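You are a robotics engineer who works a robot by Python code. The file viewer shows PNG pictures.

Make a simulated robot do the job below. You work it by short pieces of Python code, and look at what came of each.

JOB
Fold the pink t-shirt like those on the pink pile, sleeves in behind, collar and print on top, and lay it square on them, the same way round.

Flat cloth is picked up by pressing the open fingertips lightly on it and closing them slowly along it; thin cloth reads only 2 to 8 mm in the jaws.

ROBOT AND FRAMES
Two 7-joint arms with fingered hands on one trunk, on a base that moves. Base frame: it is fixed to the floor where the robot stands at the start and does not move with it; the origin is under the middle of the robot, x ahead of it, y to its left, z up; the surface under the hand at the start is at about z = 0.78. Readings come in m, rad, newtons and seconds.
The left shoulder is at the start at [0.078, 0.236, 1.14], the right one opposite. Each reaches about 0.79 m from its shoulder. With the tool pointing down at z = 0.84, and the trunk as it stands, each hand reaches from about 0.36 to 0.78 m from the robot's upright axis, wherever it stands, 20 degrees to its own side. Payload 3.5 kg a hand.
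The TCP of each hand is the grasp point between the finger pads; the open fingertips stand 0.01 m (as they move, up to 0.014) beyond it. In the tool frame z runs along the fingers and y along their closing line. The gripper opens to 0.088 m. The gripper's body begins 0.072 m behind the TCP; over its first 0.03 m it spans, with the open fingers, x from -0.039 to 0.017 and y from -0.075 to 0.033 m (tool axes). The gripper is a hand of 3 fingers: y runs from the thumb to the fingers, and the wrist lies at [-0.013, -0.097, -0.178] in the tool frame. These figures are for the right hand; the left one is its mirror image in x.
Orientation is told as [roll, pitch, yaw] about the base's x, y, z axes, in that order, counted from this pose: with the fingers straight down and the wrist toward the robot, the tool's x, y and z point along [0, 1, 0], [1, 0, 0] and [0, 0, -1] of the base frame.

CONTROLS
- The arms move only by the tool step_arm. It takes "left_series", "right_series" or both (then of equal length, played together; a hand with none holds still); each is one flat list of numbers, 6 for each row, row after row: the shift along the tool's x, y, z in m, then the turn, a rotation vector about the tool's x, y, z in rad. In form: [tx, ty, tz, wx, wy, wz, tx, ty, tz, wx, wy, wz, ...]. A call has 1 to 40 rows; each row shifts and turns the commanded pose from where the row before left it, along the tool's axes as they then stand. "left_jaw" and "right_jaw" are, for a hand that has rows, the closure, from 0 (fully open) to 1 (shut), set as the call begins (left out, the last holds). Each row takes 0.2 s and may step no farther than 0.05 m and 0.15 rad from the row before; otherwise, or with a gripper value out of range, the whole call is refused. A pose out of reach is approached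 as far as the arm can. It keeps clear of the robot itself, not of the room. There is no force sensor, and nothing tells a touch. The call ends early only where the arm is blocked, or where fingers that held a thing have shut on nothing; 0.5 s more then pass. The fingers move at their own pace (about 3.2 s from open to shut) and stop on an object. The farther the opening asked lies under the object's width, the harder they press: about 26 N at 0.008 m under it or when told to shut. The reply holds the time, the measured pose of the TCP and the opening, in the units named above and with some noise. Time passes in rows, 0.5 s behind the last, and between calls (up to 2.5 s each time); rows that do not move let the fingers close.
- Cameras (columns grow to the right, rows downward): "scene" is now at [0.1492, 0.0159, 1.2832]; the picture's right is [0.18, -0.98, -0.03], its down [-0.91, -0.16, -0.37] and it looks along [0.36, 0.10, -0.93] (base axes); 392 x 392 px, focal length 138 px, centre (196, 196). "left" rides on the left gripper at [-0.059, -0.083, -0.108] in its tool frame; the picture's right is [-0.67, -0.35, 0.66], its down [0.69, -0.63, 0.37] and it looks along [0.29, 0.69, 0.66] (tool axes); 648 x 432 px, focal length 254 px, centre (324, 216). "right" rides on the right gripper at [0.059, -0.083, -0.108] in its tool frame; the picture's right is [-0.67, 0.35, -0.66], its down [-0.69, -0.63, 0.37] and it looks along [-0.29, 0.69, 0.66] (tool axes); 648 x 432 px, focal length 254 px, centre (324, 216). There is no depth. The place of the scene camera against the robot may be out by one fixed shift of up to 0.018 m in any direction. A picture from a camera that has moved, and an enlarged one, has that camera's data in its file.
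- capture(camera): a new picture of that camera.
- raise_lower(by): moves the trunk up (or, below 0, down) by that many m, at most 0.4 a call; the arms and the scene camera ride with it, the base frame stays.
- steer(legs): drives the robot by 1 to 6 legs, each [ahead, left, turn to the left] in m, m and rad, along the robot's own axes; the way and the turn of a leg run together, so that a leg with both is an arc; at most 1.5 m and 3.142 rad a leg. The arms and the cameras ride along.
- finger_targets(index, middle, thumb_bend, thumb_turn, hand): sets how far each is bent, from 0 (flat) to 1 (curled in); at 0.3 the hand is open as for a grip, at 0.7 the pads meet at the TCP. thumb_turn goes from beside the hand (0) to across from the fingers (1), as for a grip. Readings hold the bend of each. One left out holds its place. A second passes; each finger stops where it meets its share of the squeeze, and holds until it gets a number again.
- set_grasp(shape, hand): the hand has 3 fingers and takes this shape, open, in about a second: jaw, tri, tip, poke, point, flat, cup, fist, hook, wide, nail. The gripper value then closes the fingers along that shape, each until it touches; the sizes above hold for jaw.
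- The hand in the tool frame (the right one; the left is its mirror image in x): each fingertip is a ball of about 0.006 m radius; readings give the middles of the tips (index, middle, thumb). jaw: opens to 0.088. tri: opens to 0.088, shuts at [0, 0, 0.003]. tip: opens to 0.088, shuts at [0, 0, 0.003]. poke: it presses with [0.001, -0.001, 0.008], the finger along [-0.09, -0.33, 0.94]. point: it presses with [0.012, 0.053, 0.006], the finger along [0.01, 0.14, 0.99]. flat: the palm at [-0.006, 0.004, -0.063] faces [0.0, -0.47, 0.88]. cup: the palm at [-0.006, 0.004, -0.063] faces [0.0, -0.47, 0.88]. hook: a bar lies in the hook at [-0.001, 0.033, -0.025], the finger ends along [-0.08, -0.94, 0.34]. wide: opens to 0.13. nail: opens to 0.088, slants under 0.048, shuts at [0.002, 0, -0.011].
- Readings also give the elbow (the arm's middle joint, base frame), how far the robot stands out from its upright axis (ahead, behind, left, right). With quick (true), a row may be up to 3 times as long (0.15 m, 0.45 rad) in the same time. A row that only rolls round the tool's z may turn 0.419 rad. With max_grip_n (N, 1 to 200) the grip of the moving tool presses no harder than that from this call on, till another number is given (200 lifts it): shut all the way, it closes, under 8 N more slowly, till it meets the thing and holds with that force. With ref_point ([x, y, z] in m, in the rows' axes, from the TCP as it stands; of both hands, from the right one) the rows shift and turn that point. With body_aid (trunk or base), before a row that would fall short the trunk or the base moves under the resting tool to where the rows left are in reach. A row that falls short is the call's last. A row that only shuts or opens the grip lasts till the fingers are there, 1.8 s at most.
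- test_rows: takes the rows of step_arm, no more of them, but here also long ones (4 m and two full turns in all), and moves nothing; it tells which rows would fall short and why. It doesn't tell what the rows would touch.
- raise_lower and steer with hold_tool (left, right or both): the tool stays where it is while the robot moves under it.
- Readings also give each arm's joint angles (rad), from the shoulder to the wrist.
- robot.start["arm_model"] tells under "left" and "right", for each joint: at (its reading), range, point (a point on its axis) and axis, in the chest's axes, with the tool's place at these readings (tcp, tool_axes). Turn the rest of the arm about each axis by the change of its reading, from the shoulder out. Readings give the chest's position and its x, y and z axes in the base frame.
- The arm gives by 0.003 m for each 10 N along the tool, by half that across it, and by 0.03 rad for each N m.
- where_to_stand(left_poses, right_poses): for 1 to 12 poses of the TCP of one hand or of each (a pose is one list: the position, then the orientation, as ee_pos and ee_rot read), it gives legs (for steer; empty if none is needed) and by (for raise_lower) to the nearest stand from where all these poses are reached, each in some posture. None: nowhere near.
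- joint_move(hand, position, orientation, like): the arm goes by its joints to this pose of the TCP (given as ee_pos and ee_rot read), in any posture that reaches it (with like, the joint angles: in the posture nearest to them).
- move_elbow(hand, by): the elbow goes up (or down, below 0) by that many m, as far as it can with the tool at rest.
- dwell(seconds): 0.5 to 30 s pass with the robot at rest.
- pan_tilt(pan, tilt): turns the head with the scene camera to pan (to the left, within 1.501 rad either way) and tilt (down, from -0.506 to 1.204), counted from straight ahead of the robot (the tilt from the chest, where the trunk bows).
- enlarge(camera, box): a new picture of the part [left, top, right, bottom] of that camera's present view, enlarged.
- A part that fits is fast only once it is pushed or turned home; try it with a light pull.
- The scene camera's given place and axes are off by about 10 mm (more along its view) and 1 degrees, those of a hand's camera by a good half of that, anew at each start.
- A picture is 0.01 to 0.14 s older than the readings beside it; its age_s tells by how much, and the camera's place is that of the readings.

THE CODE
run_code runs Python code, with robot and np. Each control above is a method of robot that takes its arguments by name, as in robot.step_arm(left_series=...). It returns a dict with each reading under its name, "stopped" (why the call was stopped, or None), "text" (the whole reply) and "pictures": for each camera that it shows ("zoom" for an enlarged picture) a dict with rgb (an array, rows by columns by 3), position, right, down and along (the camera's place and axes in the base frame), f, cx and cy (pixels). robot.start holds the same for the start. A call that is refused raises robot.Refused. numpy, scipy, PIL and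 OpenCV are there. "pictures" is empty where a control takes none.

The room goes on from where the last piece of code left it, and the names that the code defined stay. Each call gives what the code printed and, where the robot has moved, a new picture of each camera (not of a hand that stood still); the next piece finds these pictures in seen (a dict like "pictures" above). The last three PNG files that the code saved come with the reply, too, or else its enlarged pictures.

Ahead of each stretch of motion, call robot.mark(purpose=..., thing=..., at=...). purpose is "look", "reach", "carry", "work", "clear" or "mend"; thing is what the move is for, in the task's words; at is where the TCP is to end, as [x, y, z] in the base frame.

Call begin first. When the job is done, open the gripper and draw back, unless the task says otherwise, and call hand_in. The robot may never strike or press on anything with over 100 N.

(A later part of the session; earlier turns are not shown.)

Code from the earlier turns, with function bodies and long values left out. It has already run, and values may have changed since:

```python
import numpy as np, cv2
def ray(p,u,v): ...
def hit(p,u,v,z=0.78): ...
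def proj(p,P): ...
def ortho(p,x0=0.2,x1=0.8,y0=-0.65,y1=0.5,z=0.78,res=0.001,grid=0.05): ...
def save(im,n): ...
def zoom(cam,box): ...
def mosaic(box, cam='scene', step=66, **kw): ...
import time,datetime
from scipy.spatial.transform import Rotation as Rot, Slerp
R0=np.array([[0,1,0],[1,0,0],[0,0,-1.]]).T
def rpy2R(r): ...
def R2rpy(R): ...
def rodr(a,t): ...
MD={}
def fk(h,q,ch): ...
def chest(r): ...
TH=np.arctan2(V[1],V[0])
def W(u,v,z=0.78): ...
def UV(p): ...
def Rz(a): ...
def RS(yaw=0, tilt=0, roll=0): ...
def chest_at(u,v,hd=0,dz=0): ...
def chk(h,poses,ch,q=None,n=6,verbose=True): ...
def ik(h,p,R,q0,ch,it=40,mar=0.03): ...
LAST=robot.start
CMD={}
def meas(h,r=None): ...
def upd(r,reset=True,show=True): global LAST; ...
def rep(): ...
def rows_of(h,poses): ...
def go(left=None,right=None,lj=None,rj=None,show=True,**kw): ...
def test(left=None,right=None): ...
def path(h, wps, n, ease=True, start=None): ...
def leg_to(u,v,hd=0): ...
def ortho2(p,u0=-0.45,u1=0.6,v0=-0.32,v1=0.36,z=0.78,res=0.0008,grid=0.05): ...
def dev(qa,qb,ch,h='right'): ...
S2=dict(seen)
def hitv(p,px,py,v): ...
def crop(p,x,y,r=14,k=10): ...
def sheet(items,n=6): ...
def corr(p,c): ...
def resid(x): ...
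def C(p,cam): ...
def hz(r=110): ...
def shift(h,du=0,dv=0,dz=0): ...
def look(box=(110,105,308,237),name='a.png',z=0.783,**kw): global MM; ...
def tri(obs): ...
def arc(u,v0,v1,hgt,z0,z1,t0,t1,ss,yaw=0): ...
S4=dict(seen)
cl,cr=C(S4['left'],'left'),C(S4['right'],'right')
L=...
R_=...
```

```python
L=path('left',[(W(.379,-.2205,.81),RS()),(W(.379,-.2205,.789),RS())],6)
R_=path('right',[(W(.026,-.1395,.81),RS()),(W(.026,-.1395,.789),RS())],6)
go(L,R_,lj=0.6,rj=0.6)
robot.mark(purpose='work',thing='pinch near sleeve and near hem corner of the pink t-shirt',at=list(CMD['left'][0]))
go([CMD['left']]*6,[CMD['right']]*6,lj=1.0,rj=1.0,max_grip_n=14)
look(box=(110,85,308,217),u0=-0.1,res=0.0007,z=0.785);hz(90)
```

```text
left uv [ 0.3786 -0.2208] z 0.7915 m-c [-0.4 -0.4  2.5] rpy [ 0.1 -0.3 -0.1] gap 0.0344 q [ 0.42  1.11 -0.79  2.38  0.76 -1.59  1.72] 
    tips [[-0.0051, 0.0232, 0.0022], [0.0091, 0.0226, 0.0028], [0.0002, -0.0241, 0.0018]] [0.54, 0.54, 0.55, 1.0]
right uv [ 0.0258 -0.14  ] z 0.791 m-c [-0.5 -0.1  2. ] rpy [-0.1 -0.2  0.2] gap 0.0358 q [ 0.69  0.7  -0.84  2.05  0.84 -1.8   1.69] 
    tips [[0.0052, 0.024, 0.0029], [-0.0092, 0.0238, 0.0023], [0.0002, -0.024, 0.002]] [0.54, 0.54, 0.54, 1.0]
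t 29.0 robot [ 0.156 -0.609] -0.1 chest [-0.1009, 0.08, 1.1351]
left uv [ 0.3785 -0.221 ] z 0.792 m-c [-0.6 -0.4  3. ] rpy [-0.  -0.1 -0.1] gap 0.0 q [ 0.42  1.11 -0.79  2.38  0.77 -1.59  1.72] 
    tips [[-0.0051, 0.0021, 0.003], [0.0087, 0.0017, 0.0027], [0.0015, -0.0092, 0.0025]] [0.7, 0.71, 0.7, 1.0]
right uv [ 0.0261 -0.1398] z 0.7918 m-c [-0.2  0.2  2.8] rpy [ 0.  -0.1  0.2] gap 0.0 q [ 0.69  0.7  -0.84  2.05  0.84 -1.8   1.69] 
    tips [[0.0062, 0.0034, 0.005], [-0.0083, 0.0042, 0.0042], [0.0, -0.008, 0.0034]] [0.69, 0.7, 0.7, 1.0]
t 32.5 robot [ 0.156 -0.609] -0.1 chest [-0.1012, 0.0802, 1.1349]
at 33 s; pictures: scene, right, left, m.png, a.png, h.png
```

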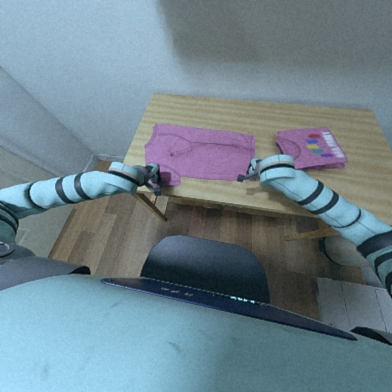

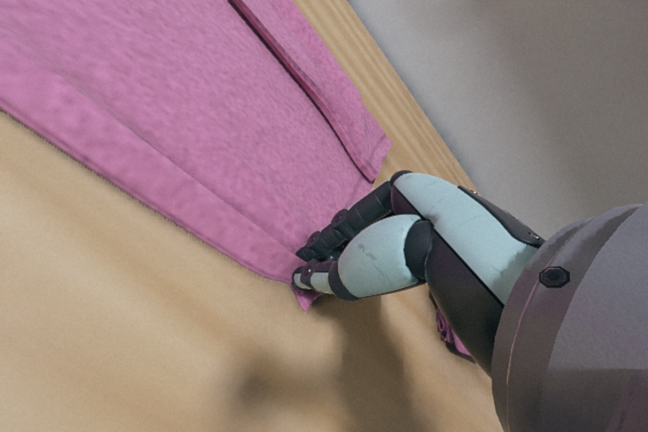

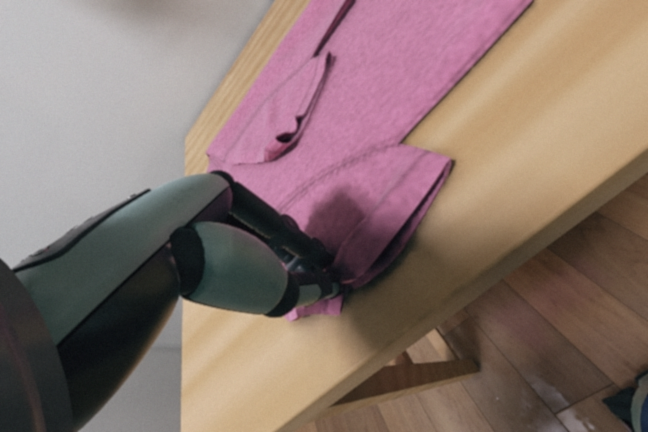

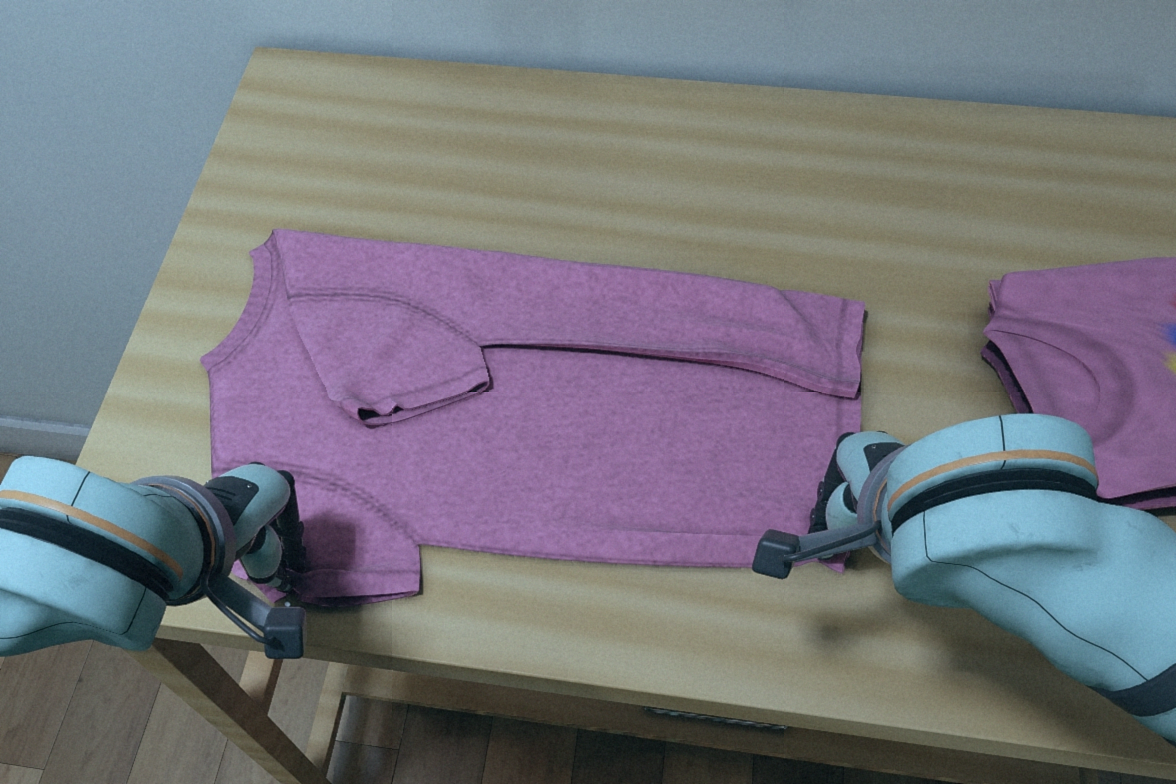

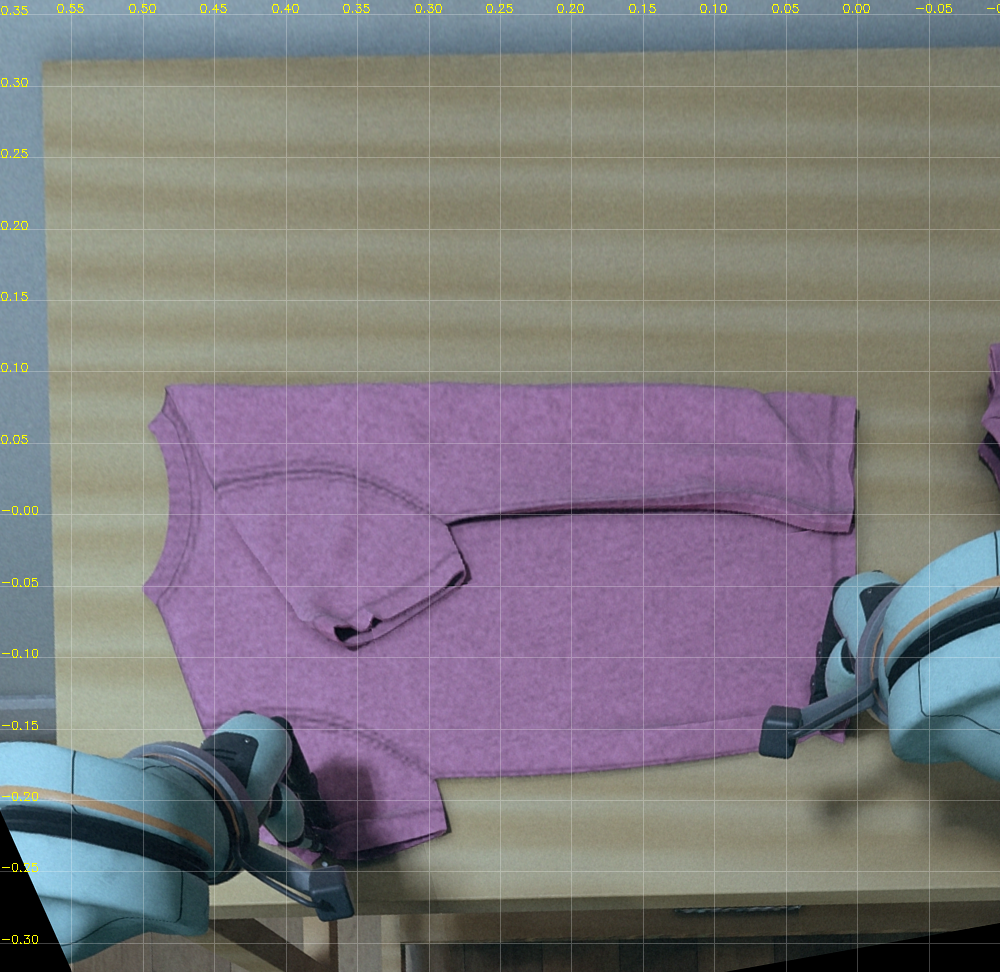

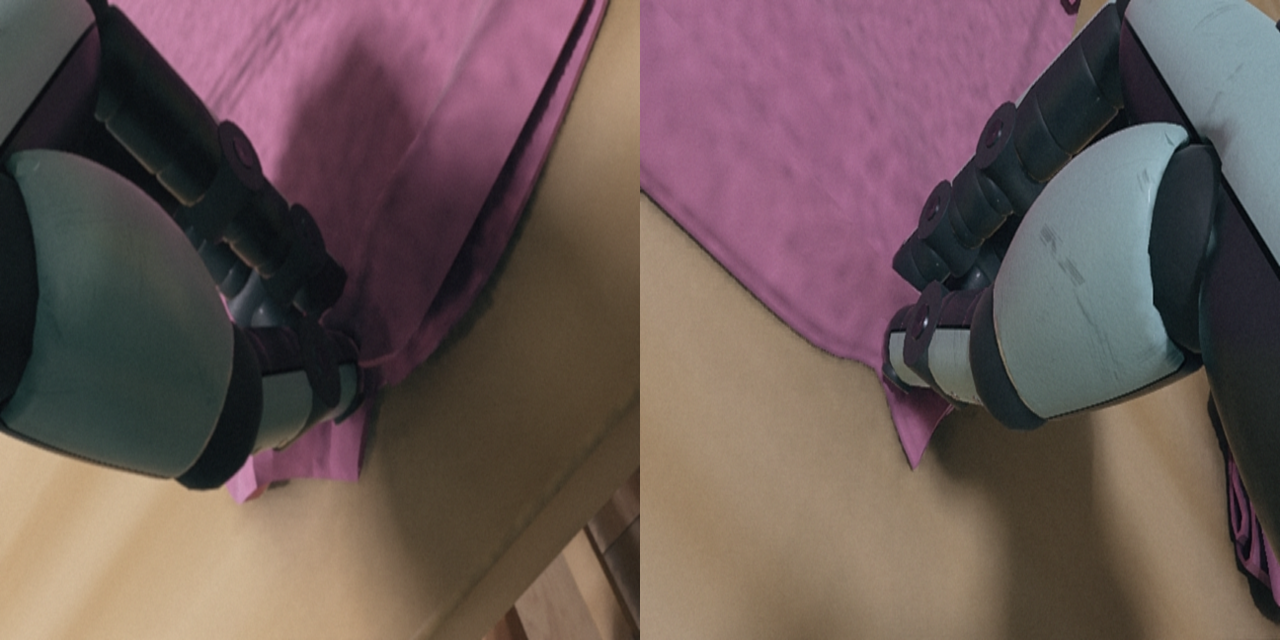

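```python
def arc2(u0,u1,vf,r0,rm,r1,zend,t1,n,sg=-1,z0=.792):
    out=[]
    for t in np.linspace(0,1,n+1)[1:]:
        s=0.5*t+0.5*(0.5-0.5*np.cos(np.pi*t));a=np.pi*s
        r=np.interp(s,[0,.5,1],[r0,rm,r1])
        out.append((W(u0+(u1-u0)*s,vf+sg*r*np.cos(a),z0+(zend-z0)*s+r*np.sin(a)*0.88),RS(0,t1*s)))
    return out
L=arc2(.379,.383,-.099,.122,.110,.100,.808,-20,14)
R_=arc2(.026,.020,-.100,.040,.034,.026,.801,-20,14)
robot.mark(purpose='work',thing='fold the near side and sleeve of the pink t-shirt in',at=list(L[-1][0]))
go(L,R_)
look(box=(110,85,308,217),u0=-0.1,res=0.0007,z=0.786);hz(110)
```

```text
left uv [0.383  0.0004] z 0.809 m-c [-0.6  0.1  1. ] rpy [-0.2 19.8 -0.3] gap 0.0 q [ 1.06  0.73 -0.76  1.23  1.41 -1.61  1.05] 
    tips [[-0.0051, 0.0021, 0.003], [0.0087, 0.0017, 0.0027], [0.0015, -0.0092, 0.0025]] [0.7, 0.71, 0.7, 1.0]
right uv [ 0.02   -0.0735] z 0.8015 m-c [ 0.5 -0.1  0.5] rpy [-0.3 19.8 -0.2] gap 0.0 q [ 0.94  0.59 -0.74  1.58  1.33 -1.9   1.47] 
    tips [[0.0062, 0.0034, 0.005], [-0.0091, 0.0049, 0.0035], [0.0, -0.008, 0.0034]] [0.69, 0.7, 0.7, 1.0]
t 36.4 robot [ 0.156 -0.609] -0.1 chest [-0.098, 0.0793, 1.1348]
at 36 s; pictures: scene, right, left, m.png, a.png, h.png
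```

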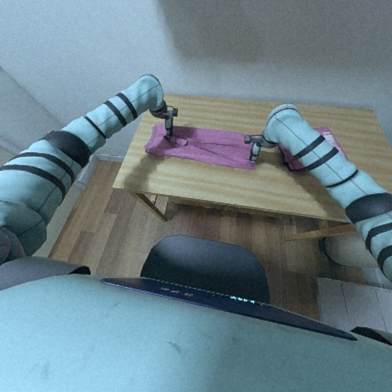

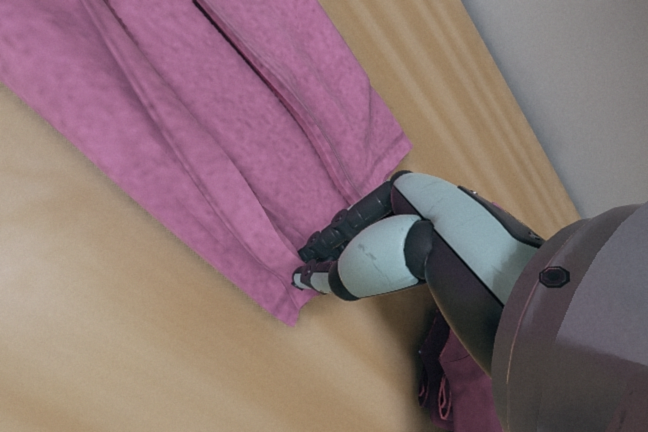

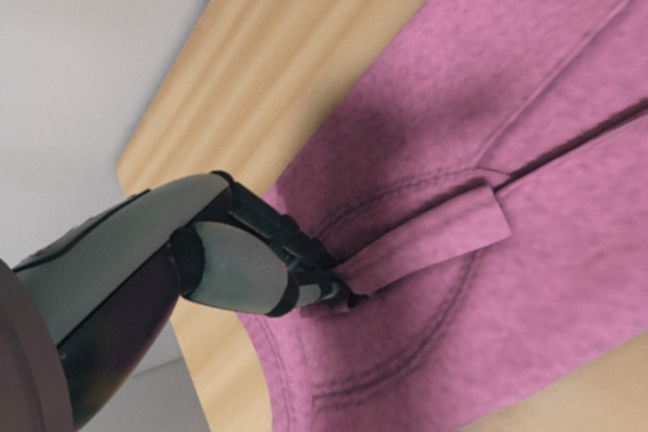

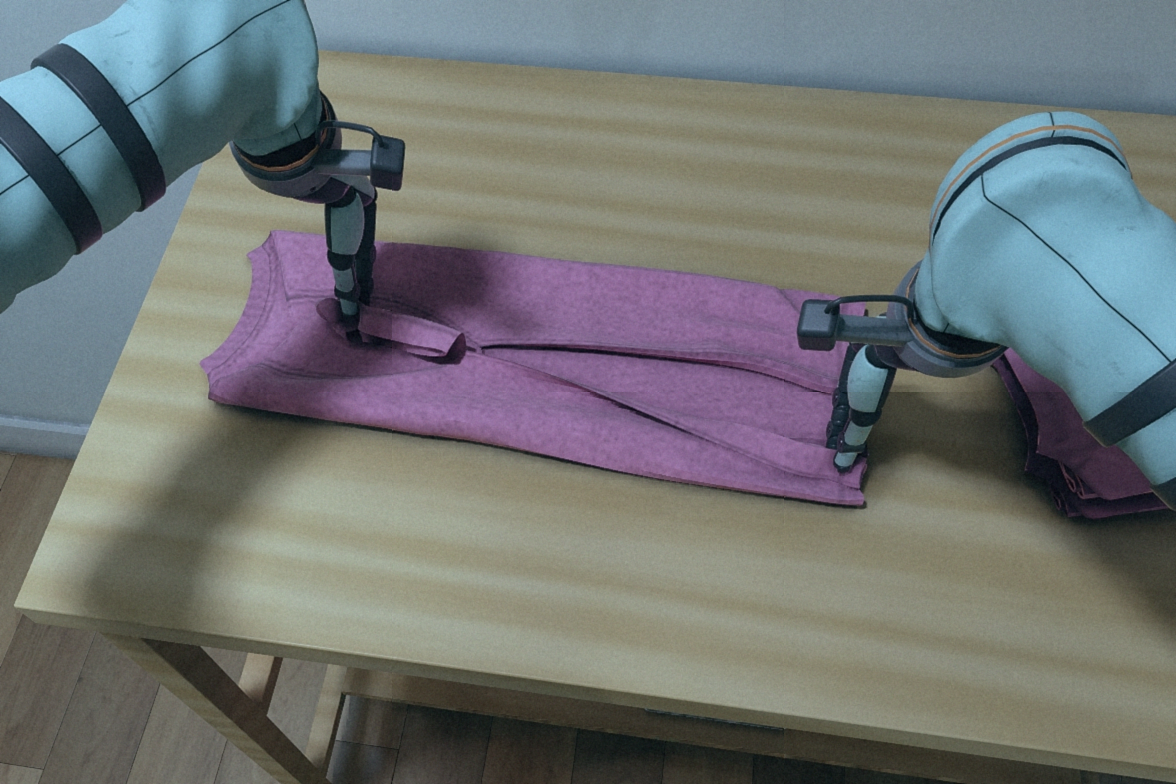

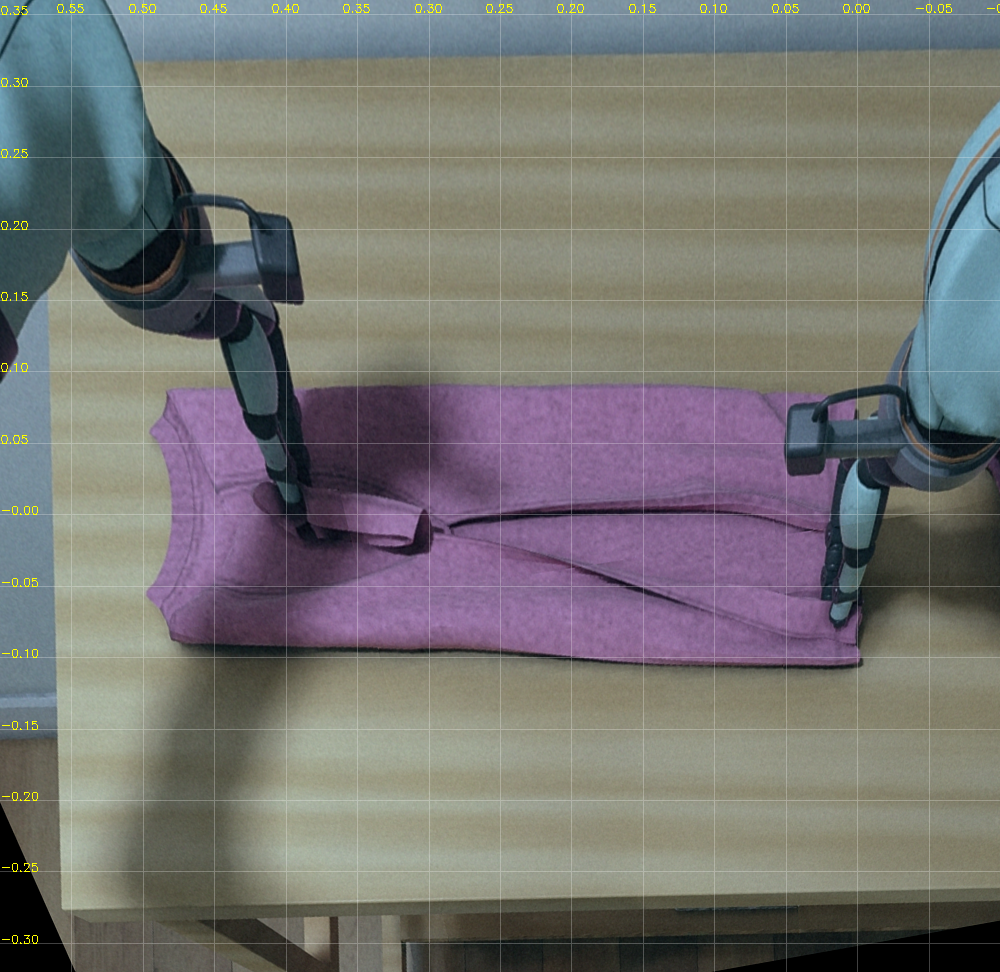

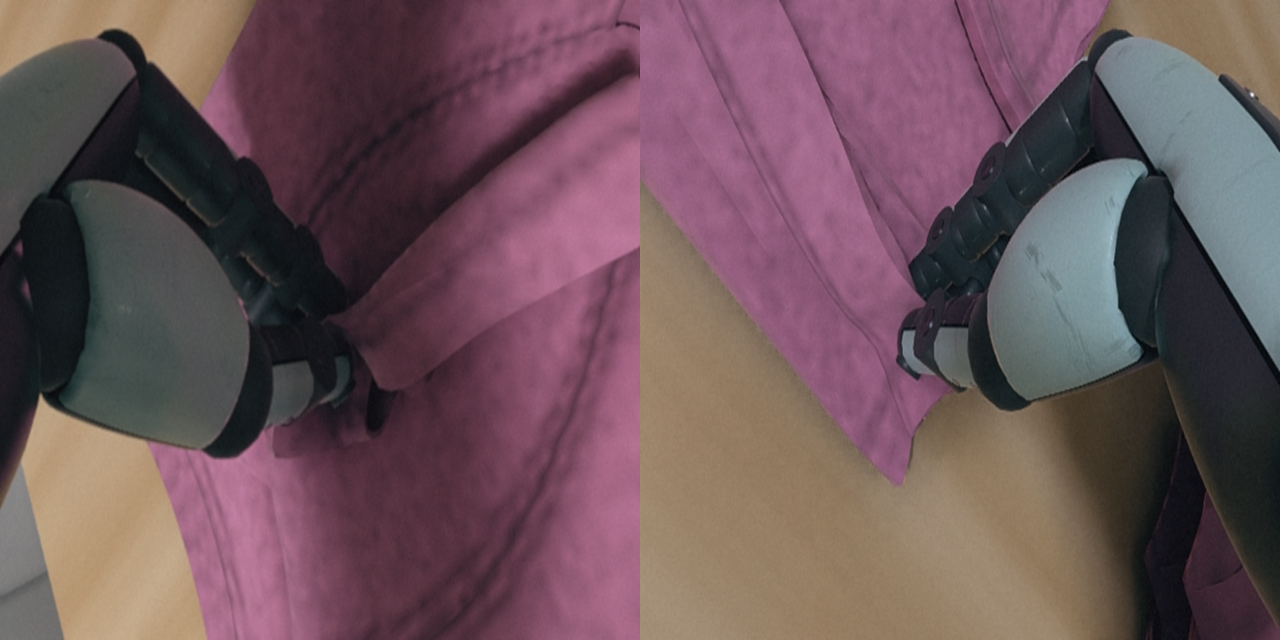

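```python
L=path('left',[(W(.380,.028,.804),RS(0,-3))],5,ease=False)
R_=path('right',[(W(.022,-.043,.799),RS(0,-3))],5,ease=False)
robot.mark(purpose='work',thing='smooth the near flap of the pink t-shirt',at=list(L[-1][0]))
go(L,R_,lj=0.65,rj=0.65)
look(box=(110,85,308,217),u0=-0.1,res=0.0007,z=0.786);hz(110)
```

```text
left uv [0.3799 0.027 ] z 0.8048 m-c [-1.   0.2  0.8] rpy [0.2 3.2 0.2] gap 0.0308 q [ 0.97  0.75 -0.76  1.37  1.06 -1.34  1.09] 
    tips [[-0.0051, 0.0223, 0.0031], [0.0084, 0.0229, 0.0027], [-0.0004, -0.0232, 0.0023]] [0.56, 0.56, 0.56, 1.0]
right uv [ 0.0221 -0.0432] z 0.7992 m-c [-0.2  0.1  0.2] rpy [ 0.1  3.2 -0.1] gap 0.0322 q [ 0.87  0.6  -0.76  1.66  0.94 -1.64  1.43] 
    tips [[0.005, 0.0227, 0.0029], [-0.0084, 0.0212, 0.0028], [0.0004, -0.0223, 0.0014]] [0.56, 0.56, 0.55, 1.0]
t 37.8 robot [ 0.156 -0.609] -0.1 chest [-0.0985, 0.0793, 1.1348]
at 38 s; pictures: scene, right, left, m.png, a.png, h.png
```

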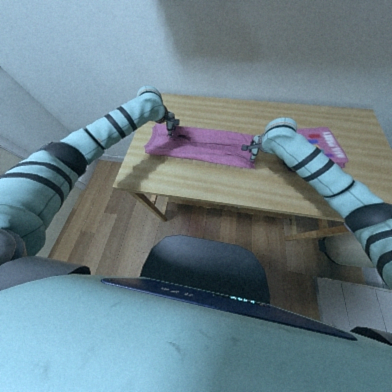

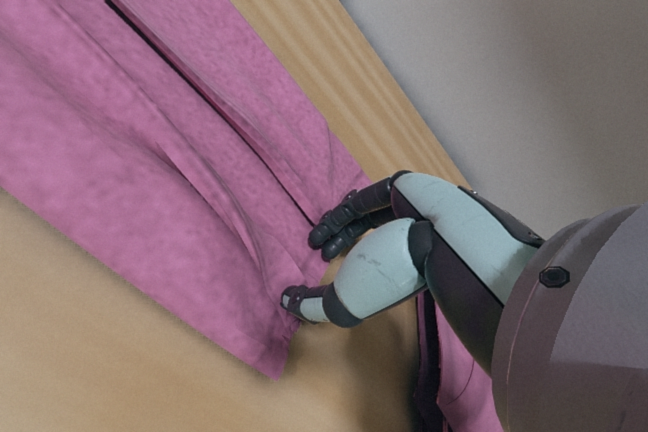

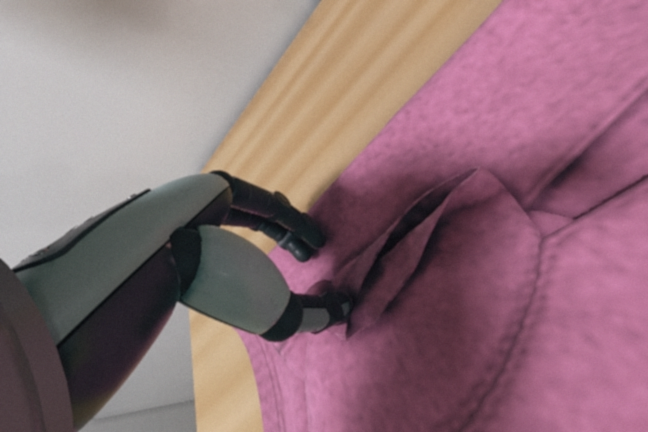

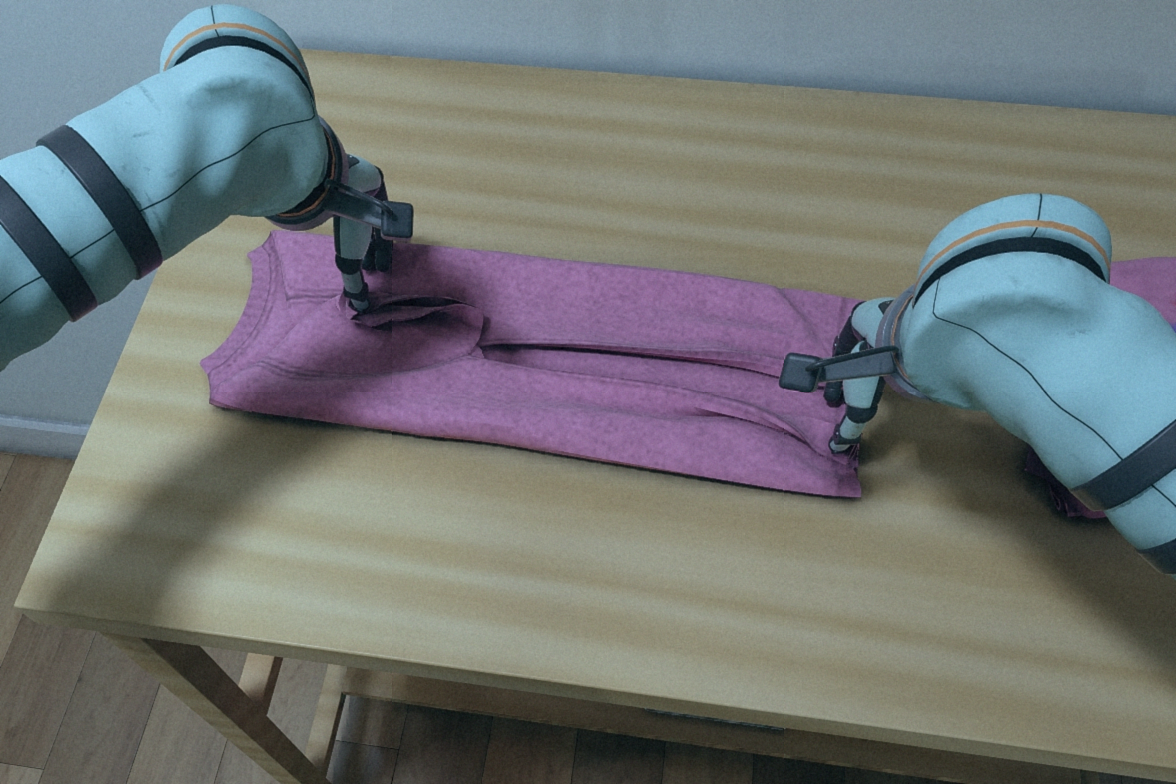

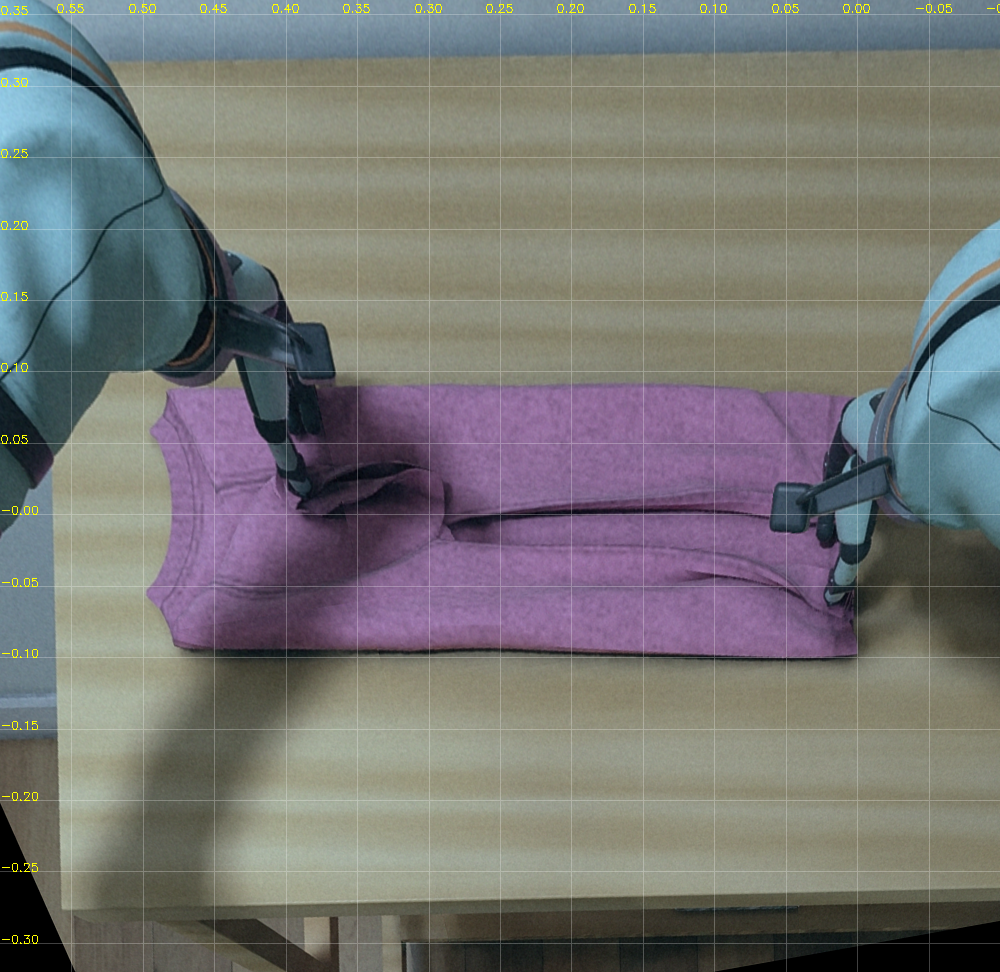

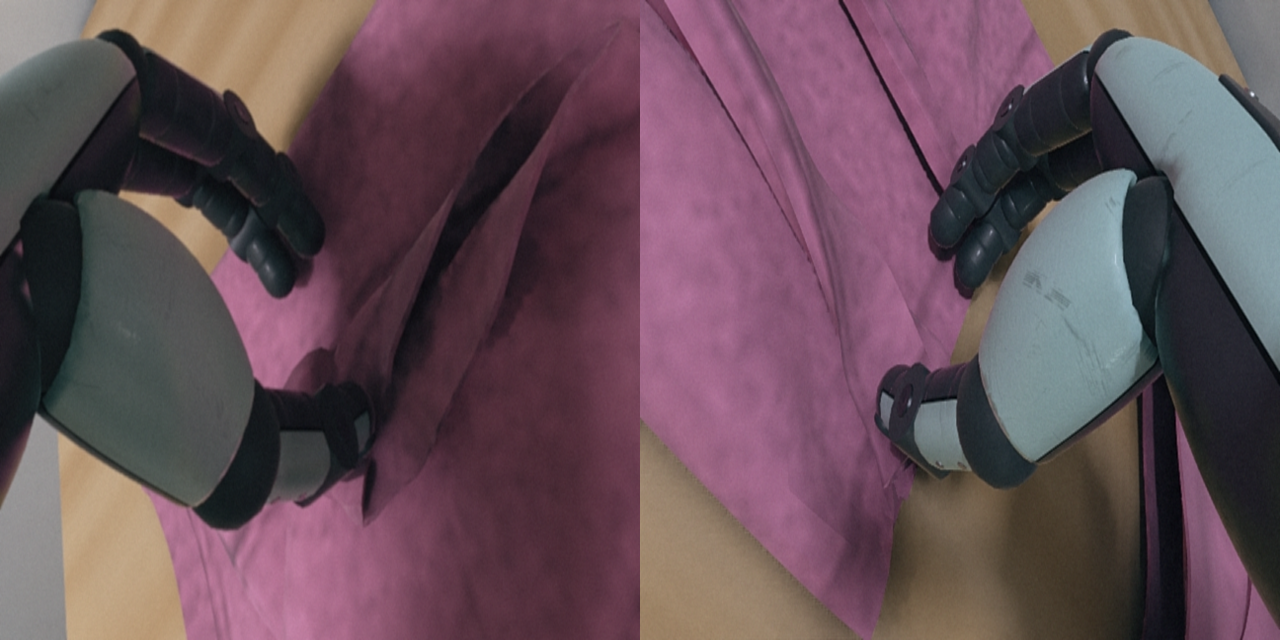

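```python
L=path('left',[(W(.380,.045,.807),RS(0,8)),(W(.380,.088,.808),RS(0,10)),(W(.378,.102,.86),RS(0,10))],9,ease=False)
R_=path('right',[(W(.022,-.028,.8015),RS(0,8)),(W(.022,.008,.802),RS(0,10)),(W(.022,.022,.86),RS(0,10))],9,ease=False)
go(L,R_)
look(box=(110,85,308,217),u0=-0.1,res=0.0007,z=0.786)
```

```text
left uv [0.3785 0.1016] z 0.8612 m-c [-0.3  0.6  1.2] rpy [  0.2 -10.1  -0.3] gap 0.0311 q [ 1.08  0.7  -0.72  1.22  0.88 -1.13  1.  ] 
    tips [[-0.0051, 0.0223, 0.0031], [0.0084, 0.0229, 0.0027], [0.0001, -0.0222, 0.001]] [0.56, 0.56, 0.56, 1.0]
right uv [0.0215 0.0223] z 0.8606 m-c [ 0.2 -0.5  0.6] rpy [ -0.  -10.   -0.1] gap 0.0298 q [ 0.97  0.61 -0.74  1.6   0.78 -1.5   1.38] 
    tips [[0.0048, 0.0205, 0.004], [-0.0084, 0.0212, 0.0028], [-0.0003, -0.0226, 0.0022]] [0.56, 0.56, 0.56, 1.0]
t 40.5 robot [ 0.156 -0.609] -0.1 chest [-0.098, 0.0792, 1.1343]
at 41 s; pictures: scene, right, left, m.png, a.png
```

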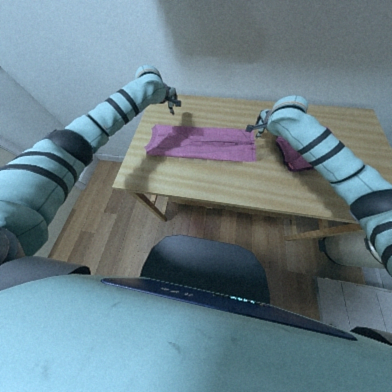

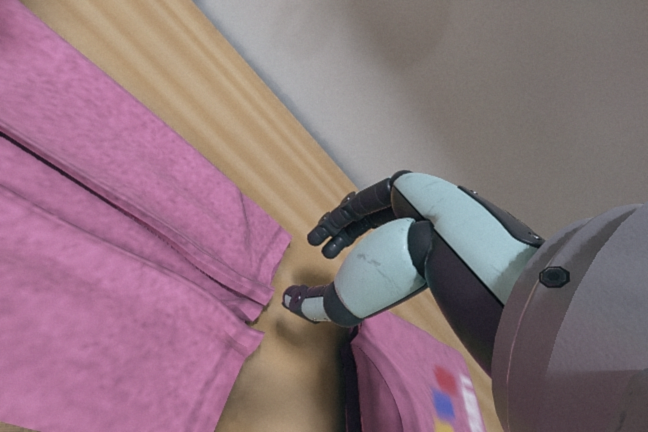

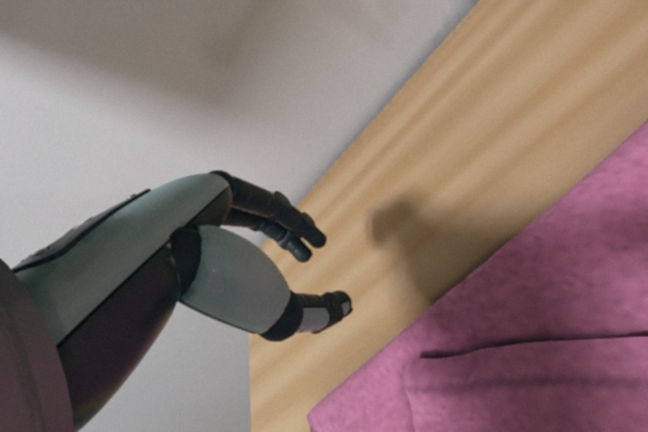

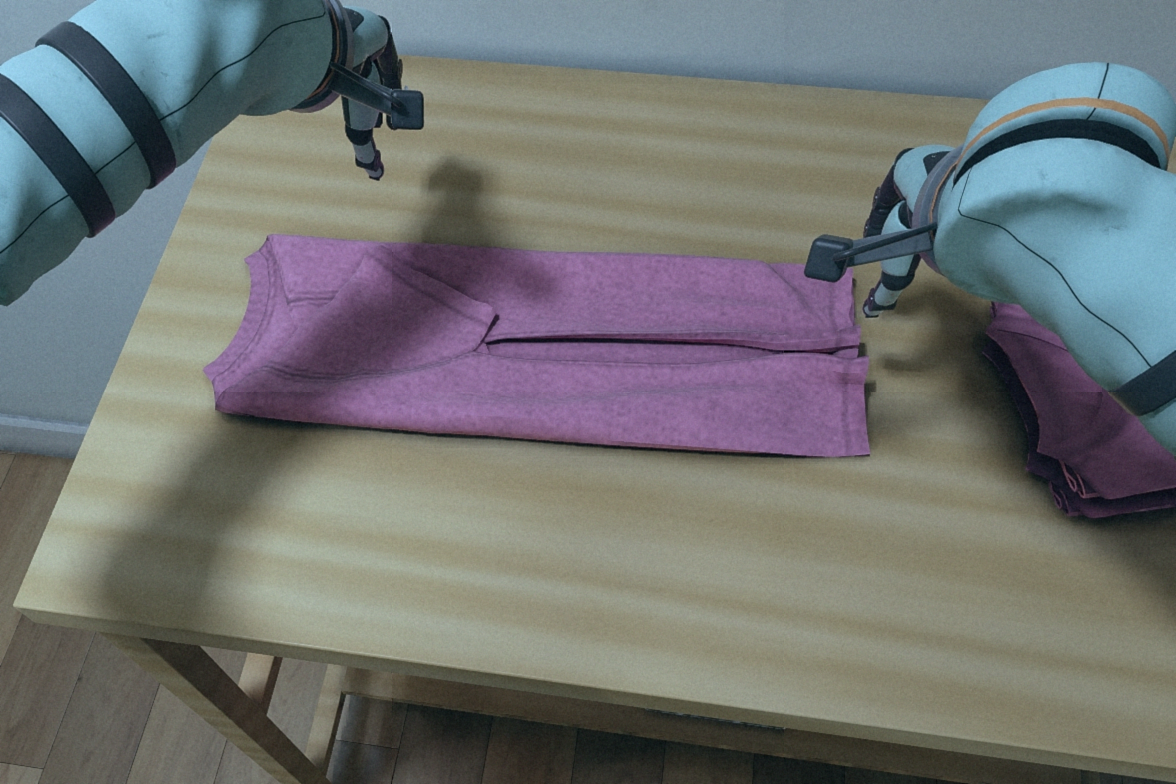

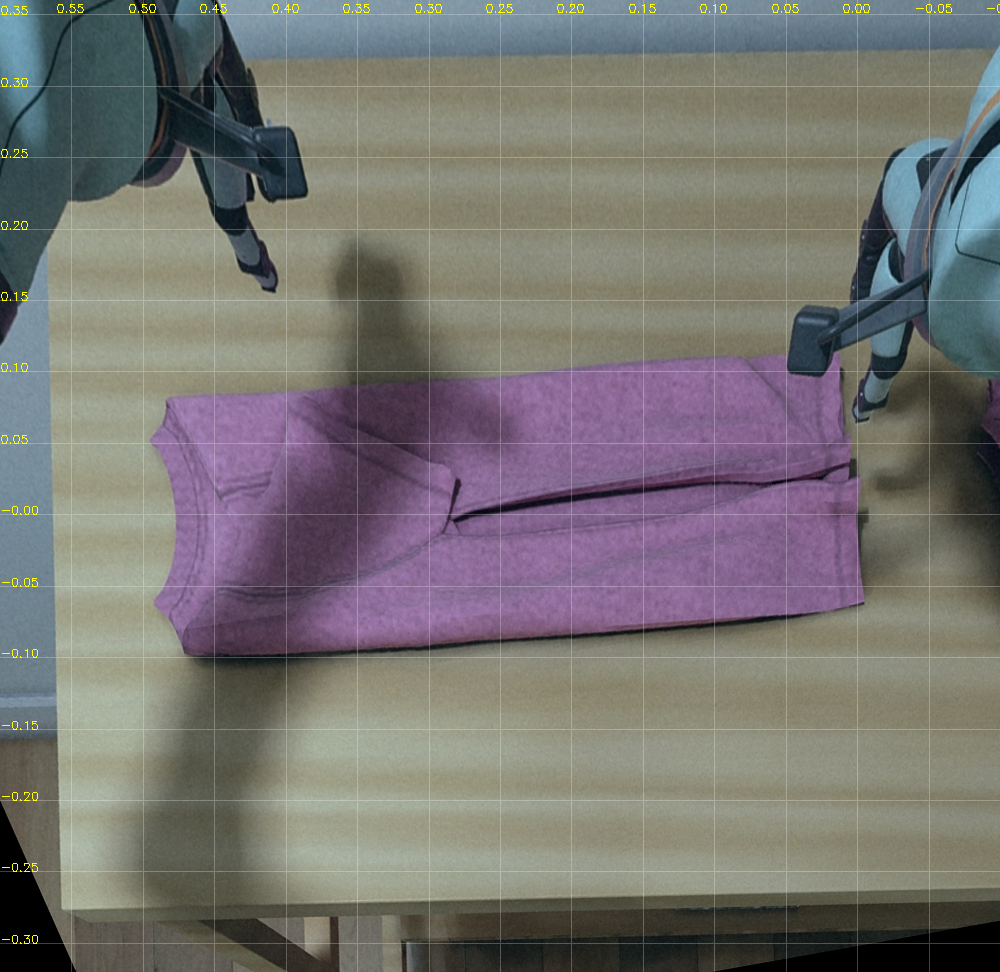

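```python
def pair(u,v,z,yaw,hs=0.065,toe=20,tilt=0,roll=0):
    # both hands side by side facing 'yaw' (deg, shirt frame); returns (left,right) poses
    Rl=Rz(TH+np.radians(yaw));c=W(u,v,z);out=[]
    for sg in (1,-1):
        R=Rl@Rot.from_euler('y',-tilt,degrees=True).as_matrix()@Rot.from_euler('x',-sg*roll,degrees=True).as_matrix()@Rz(np.radians(-sg*toe))@R0
        out.append((c+Rl@np.array([0,sg*hs,0]),R))
    return out
def marg(h,q): rg=MD[h]['rg'];return min((q-rg[:,0]).min(),(rg[:,1]-q).min())
QL,QR=np.array(LAST['left_joint angles']),np.array(LAST['right_joint angles'])
def evalseq(seq,st,q0=None,n=5,verbose=False):
    ch=chest_at(*st);res=[];qs=[]
    for i,h in enumerate(('left','right')):
        q=(QL,QR)[i].copy() if q0 is None else q0[i].copy();m=9;em=0
        for k,s in enumerate(seq):
            q,o=chk(h,[s[i]],ch,q=q,n=n,verbose=verbose)
            P=fk(h,q,ch)[2];p,R=fk(h,q,ch)[:2]
            em=max(em,np.linalg.norm(p-s[i][0]));m=min(m,marg(h,q),(q[3]-0.3))
        res.append((round(em,3),round(m,2)));qs.append(q)
    return res,qs
seq1=[pair(.026,.025,.79,93.7,.06,25),pair(.16,.016,.95,93.7,.06,25,-5)]
seq2=[pair(.30,.005,.95,93.7,.06,25,-10),pair(.42,0,.81,93.7,.06,25,-15),pair(.45,0,.795,93.7,.07,12,0,6),pair(.30,0,1.07,93.7,.07,15,30,6)]
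for hd in (20,35):
  for v0 in (-0.48,):
    for u0 in (-0.3,-0.2,-0.1,0.0):print('s1',hd,u0,v0,evalseq(seq1,(u0,v0,hd))[0])
    for u0 in (0.05,0.12,0.2,0.28):print('s2',hd,u0,v0,evalseq(seq2,(u0,v0,hd))[0])
def hitz(p,px,py,z): q=hit(p,px,py,z);return UV(q).round(3)
print('shelf',hitz(S2['right'],648,0,1.295),hitz(S2['right'],648,200,1.295),hitz(S2['right'],470,0,1.295))
```

```text
s1 20 -0.3 -0.48 [(np.float64(0.0), np.float64(0.31)), (np.float64(0.11), np.float64(-0.1))]
s1 20 -0.2 -0.48 [(np.float64(0.0), np.float64(0.12)), (np.float64(0.055), np.float64(-0.1))]
s1 20 -0.1 -0.48 [(np.float64(0.014), np.float64(0.03)), (np.float64(0.007), np.float64(-0.05))]
s1 20 0.0 -0.48 [(np.float64(0.066), np.float64(0.03)), (np.float64(0.0), np.float64(0.67))]
s2 20 0.05 -0.48 [(np.float64(0.009), np.float64(0.03)), (np.float64(0.082), np.float64(-0.24))]
s2 20 0.12 -0.48 [(np.float64(0.062), np.float64(0.03)), (np.float64(0.044), np.float64(-0.1))]
s2 20 0.2 -0.48 [(np.float64(0.127), np.float64(0.03)), (np.float64(0.008), np.float64(-0.07))]
s2 20 0.28 -0.48 [(np.float64(0.196), np.float64(0.03)), (np.float64(0.0), np.float64(0.31))]
s1 35 -0.3 -0.48 [(np.float64(0.0), np.float64(0.37)), (np.float64(0.065), np.float64(-0.19))]
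s1 35 -0.2 -0.48 [(np.float64(0.0), np.float64(0.18)), (np.float64(0.011), np.float64(-0.07))]
s1 35 -0.1 -0.48 [(np.float64(0.009), np.float64(0.03)), (np.float64(0.0), np.float64(0.74))]
s1 35 0.0 -0.48 [(np.float64(0.074), np.float64(0.03)), (np.float64(0.0), np.float64(0.6))]
s2 35 0.05 -0.48 [(np.float64(0.045), np.float64(0.03)), (np.float64(0.038), np.float64(-0.22))]
s2 35 0.12 -0.48 [(np.float64(0.108), np.float64(0.03)), (np.float64(0.001), np.float64(-0.11))]
s2 35 0.2 -0.48 [(np.float64(0.0), np.float64(0.03)), (np.float64(0.0), np.float64(0.42))]
s2 35 0.28 -0.48 [(np.float64(0.048), np.float64(0.03)), (np.float64(0.0), np.float64(0.22))]
shelf [0.154 0.162] [-0.03   0.245] [0.362 0.304]
at 41 s; pictures: none, as the robot has not moved
```

```python
save(cv2.resize(S4['left']['rgb'][200:432,400:648],None,fx=4,fy=4,interpolation=cv2.INTER_CUBIC),'a.png')
Mb=C(mosaic([98,150,392,346],step=98),'scene');save(Mb['rgb'],'b.png')
for px in ((584,335),(648,293),(578,370),(610,420)):
    print(px,[(z,(UV(hit(cl,*px,z))-[.156,-.609]).round(3)) for z in (0.1,0.3,0.5,0.65)])
```

```text
(584, 335) [(0.1, array([0.121, 0.224])), (0.3, array([0.131, 0.249])), (0.5, array([0.141, 0.274])), (0.65, array([0.148, 0.293]))]
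(648, 293) [(0.1, array([-0.031,  0.231])), (0.3, array([0.014, 0.255])), (0.5, array([0.058, 0.278])), (0.65, array([0.092, 0.296]))]
(578, 370) [(0.1, array([0.185, 0.178])), (0.3, array([0.181, 0.213])), (0.5, array([0.176, 0.249])), (0.65, array([0.172, 0.276]))]
(610, 420) [(0.1, array([0.211, 0.088])), (0.3, array([0.2  , 0.144])), (0.5, array([0.19 , 0.201])), (0.65, array([0.182, 0.243]))]
at 41 s; pictures: a.png, b.png
```

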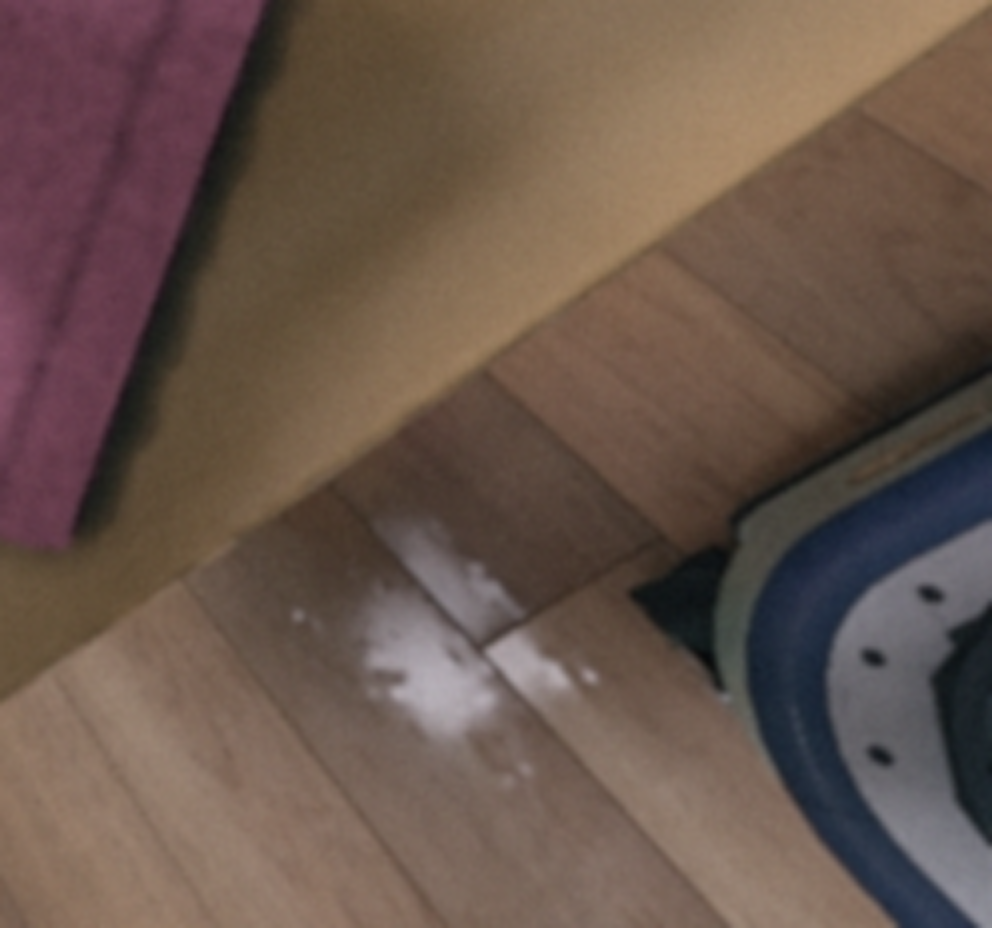

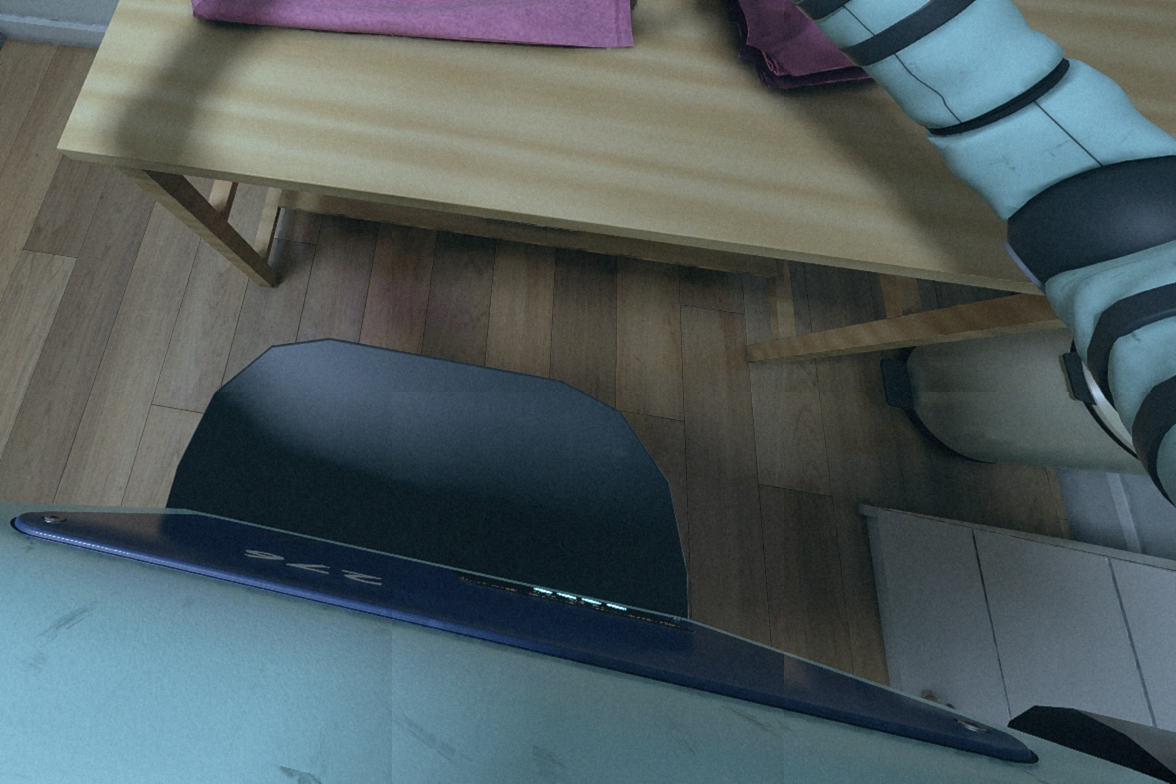

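```python
for n,px in dict(legL=(272,286),legR=(750,360),pedal=(884,382),cab=(865,510),cab2=(890,690),str1=(285,208),str2=(770,278)).items():print(n,UV(hit(Mb,*px,0.0)).round(2),UV(hit(Mb,*px,0.15)).round(2))
def score(seq,st):
    ch=chest_at(*st);out=[]
    for i,h in enumerate(('left','right')):
        q=np.array([0.9,0.8,-0.8,1.7,1.0,-1.5,1.4]);m=9;em=0
        for k,s in enumerate(seq):
            p0,Rp,_,_=fk(h,q,ch);sl=Slerp([0,1],Rot.from_matrix([Rp,s[i][1]]))
            for t in ((0.33,0.66,1,1) if k==0 else (0.5,1)):
                q,e,P=ik(h,p0+(s[i][0]-p0)*t,sl(t).as_matrix(),q,ch,it=20)
            em=max(em,e);m=min(m,marg(h,q),(q[3]-0.3))
        out.append(float(round(m-20*max(0,em-0.001),2)))
    return out
t0=time.time()
for name,seq,us in (('s1',seq1,(-0.36,-0.28,-0.2,-0.12)),('s2',seq2[:3],(0.04,0.12,0.2,0.28))):
  for hd in (35,50):
    for v0 in (-0.46,-0.5):
        print(name,hd,v0,[(u0,score(seq,(u0,v0,hd))) for u0 in us])
print(time.time()-t0)
```

```text
legL [ 0.53 -0.25] [ 0.49 -0.27]
legR [-0.54 -0.22] [-0.46 -0.25]
pedal [-0.81 -0.22] [-0.7  -0.25]
cab [-0.74 -0.47] [-0.64 -0.47]
cab2 [-0.75 -0.76] [-0.64 -0.72]
str1 [ 0.55 -0.06] [ 0.5 -0.1]
str2 [-0.59 -0.03] [-0.5  -0.08]
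s1 35 -0.46 [(-0.36, [0.55, -2.25]), (-0.28, [0.2, -1.09]), (-0.2, [0.13, -0.13]), (-0.12, [-0.2, 0.74])]
s1 35 -0.5 [(-0.36, [0.58, -2.63]), (-0.28, [0.43, -1.64]), (-0.2, [0.15, -0.52]), (-0.12, [0.07, 0.47])]
s1 50 -0.46 [(-0.36, [0.38, -1.09]), (-0.28, [0.26, -0.11]), (-0.2, [0.1, 0.77]), (-0.12, [-0.57, 0.68])]
s1 50 -0.5 [(-0.36, [0.17, -1.56]), (-0.28, [0.11, -0.49]), (-0.2, [-0.15, 0.54]), (-0.12, [-1.81, 0.66])]
s2 35 -0.46 [(0.04, [0.15, -0.85]), (0.12, [0.1, 0.29]), (0.2, [0.03, 0.54]), (0.28, [-0.07, 0.45])]
s2 35 -0.5 [(0.04, [0.22, -1.41]), (0.12, [0.09, -0.32]), (0.2, [0.03, 0.51]), (0.28, [0.03, 0.41])]
s2 50 -0.46 [(0.04, [0.36, 0.32]), (0.12, [0.2, 0.58]), (0.2, [0.19, 0.47]), (0.28, [-0.25, 0.16])]
s2 50 -0.5 [(0.04, [0.41, -0.25]), (0.12, [0.25, 0.53]), (0.2, [0.07, 0.43]), (0.28, [-1.6, 0.21])]
1.057417631149292
at 41 s; pictures: none, as the robot has not moved
```

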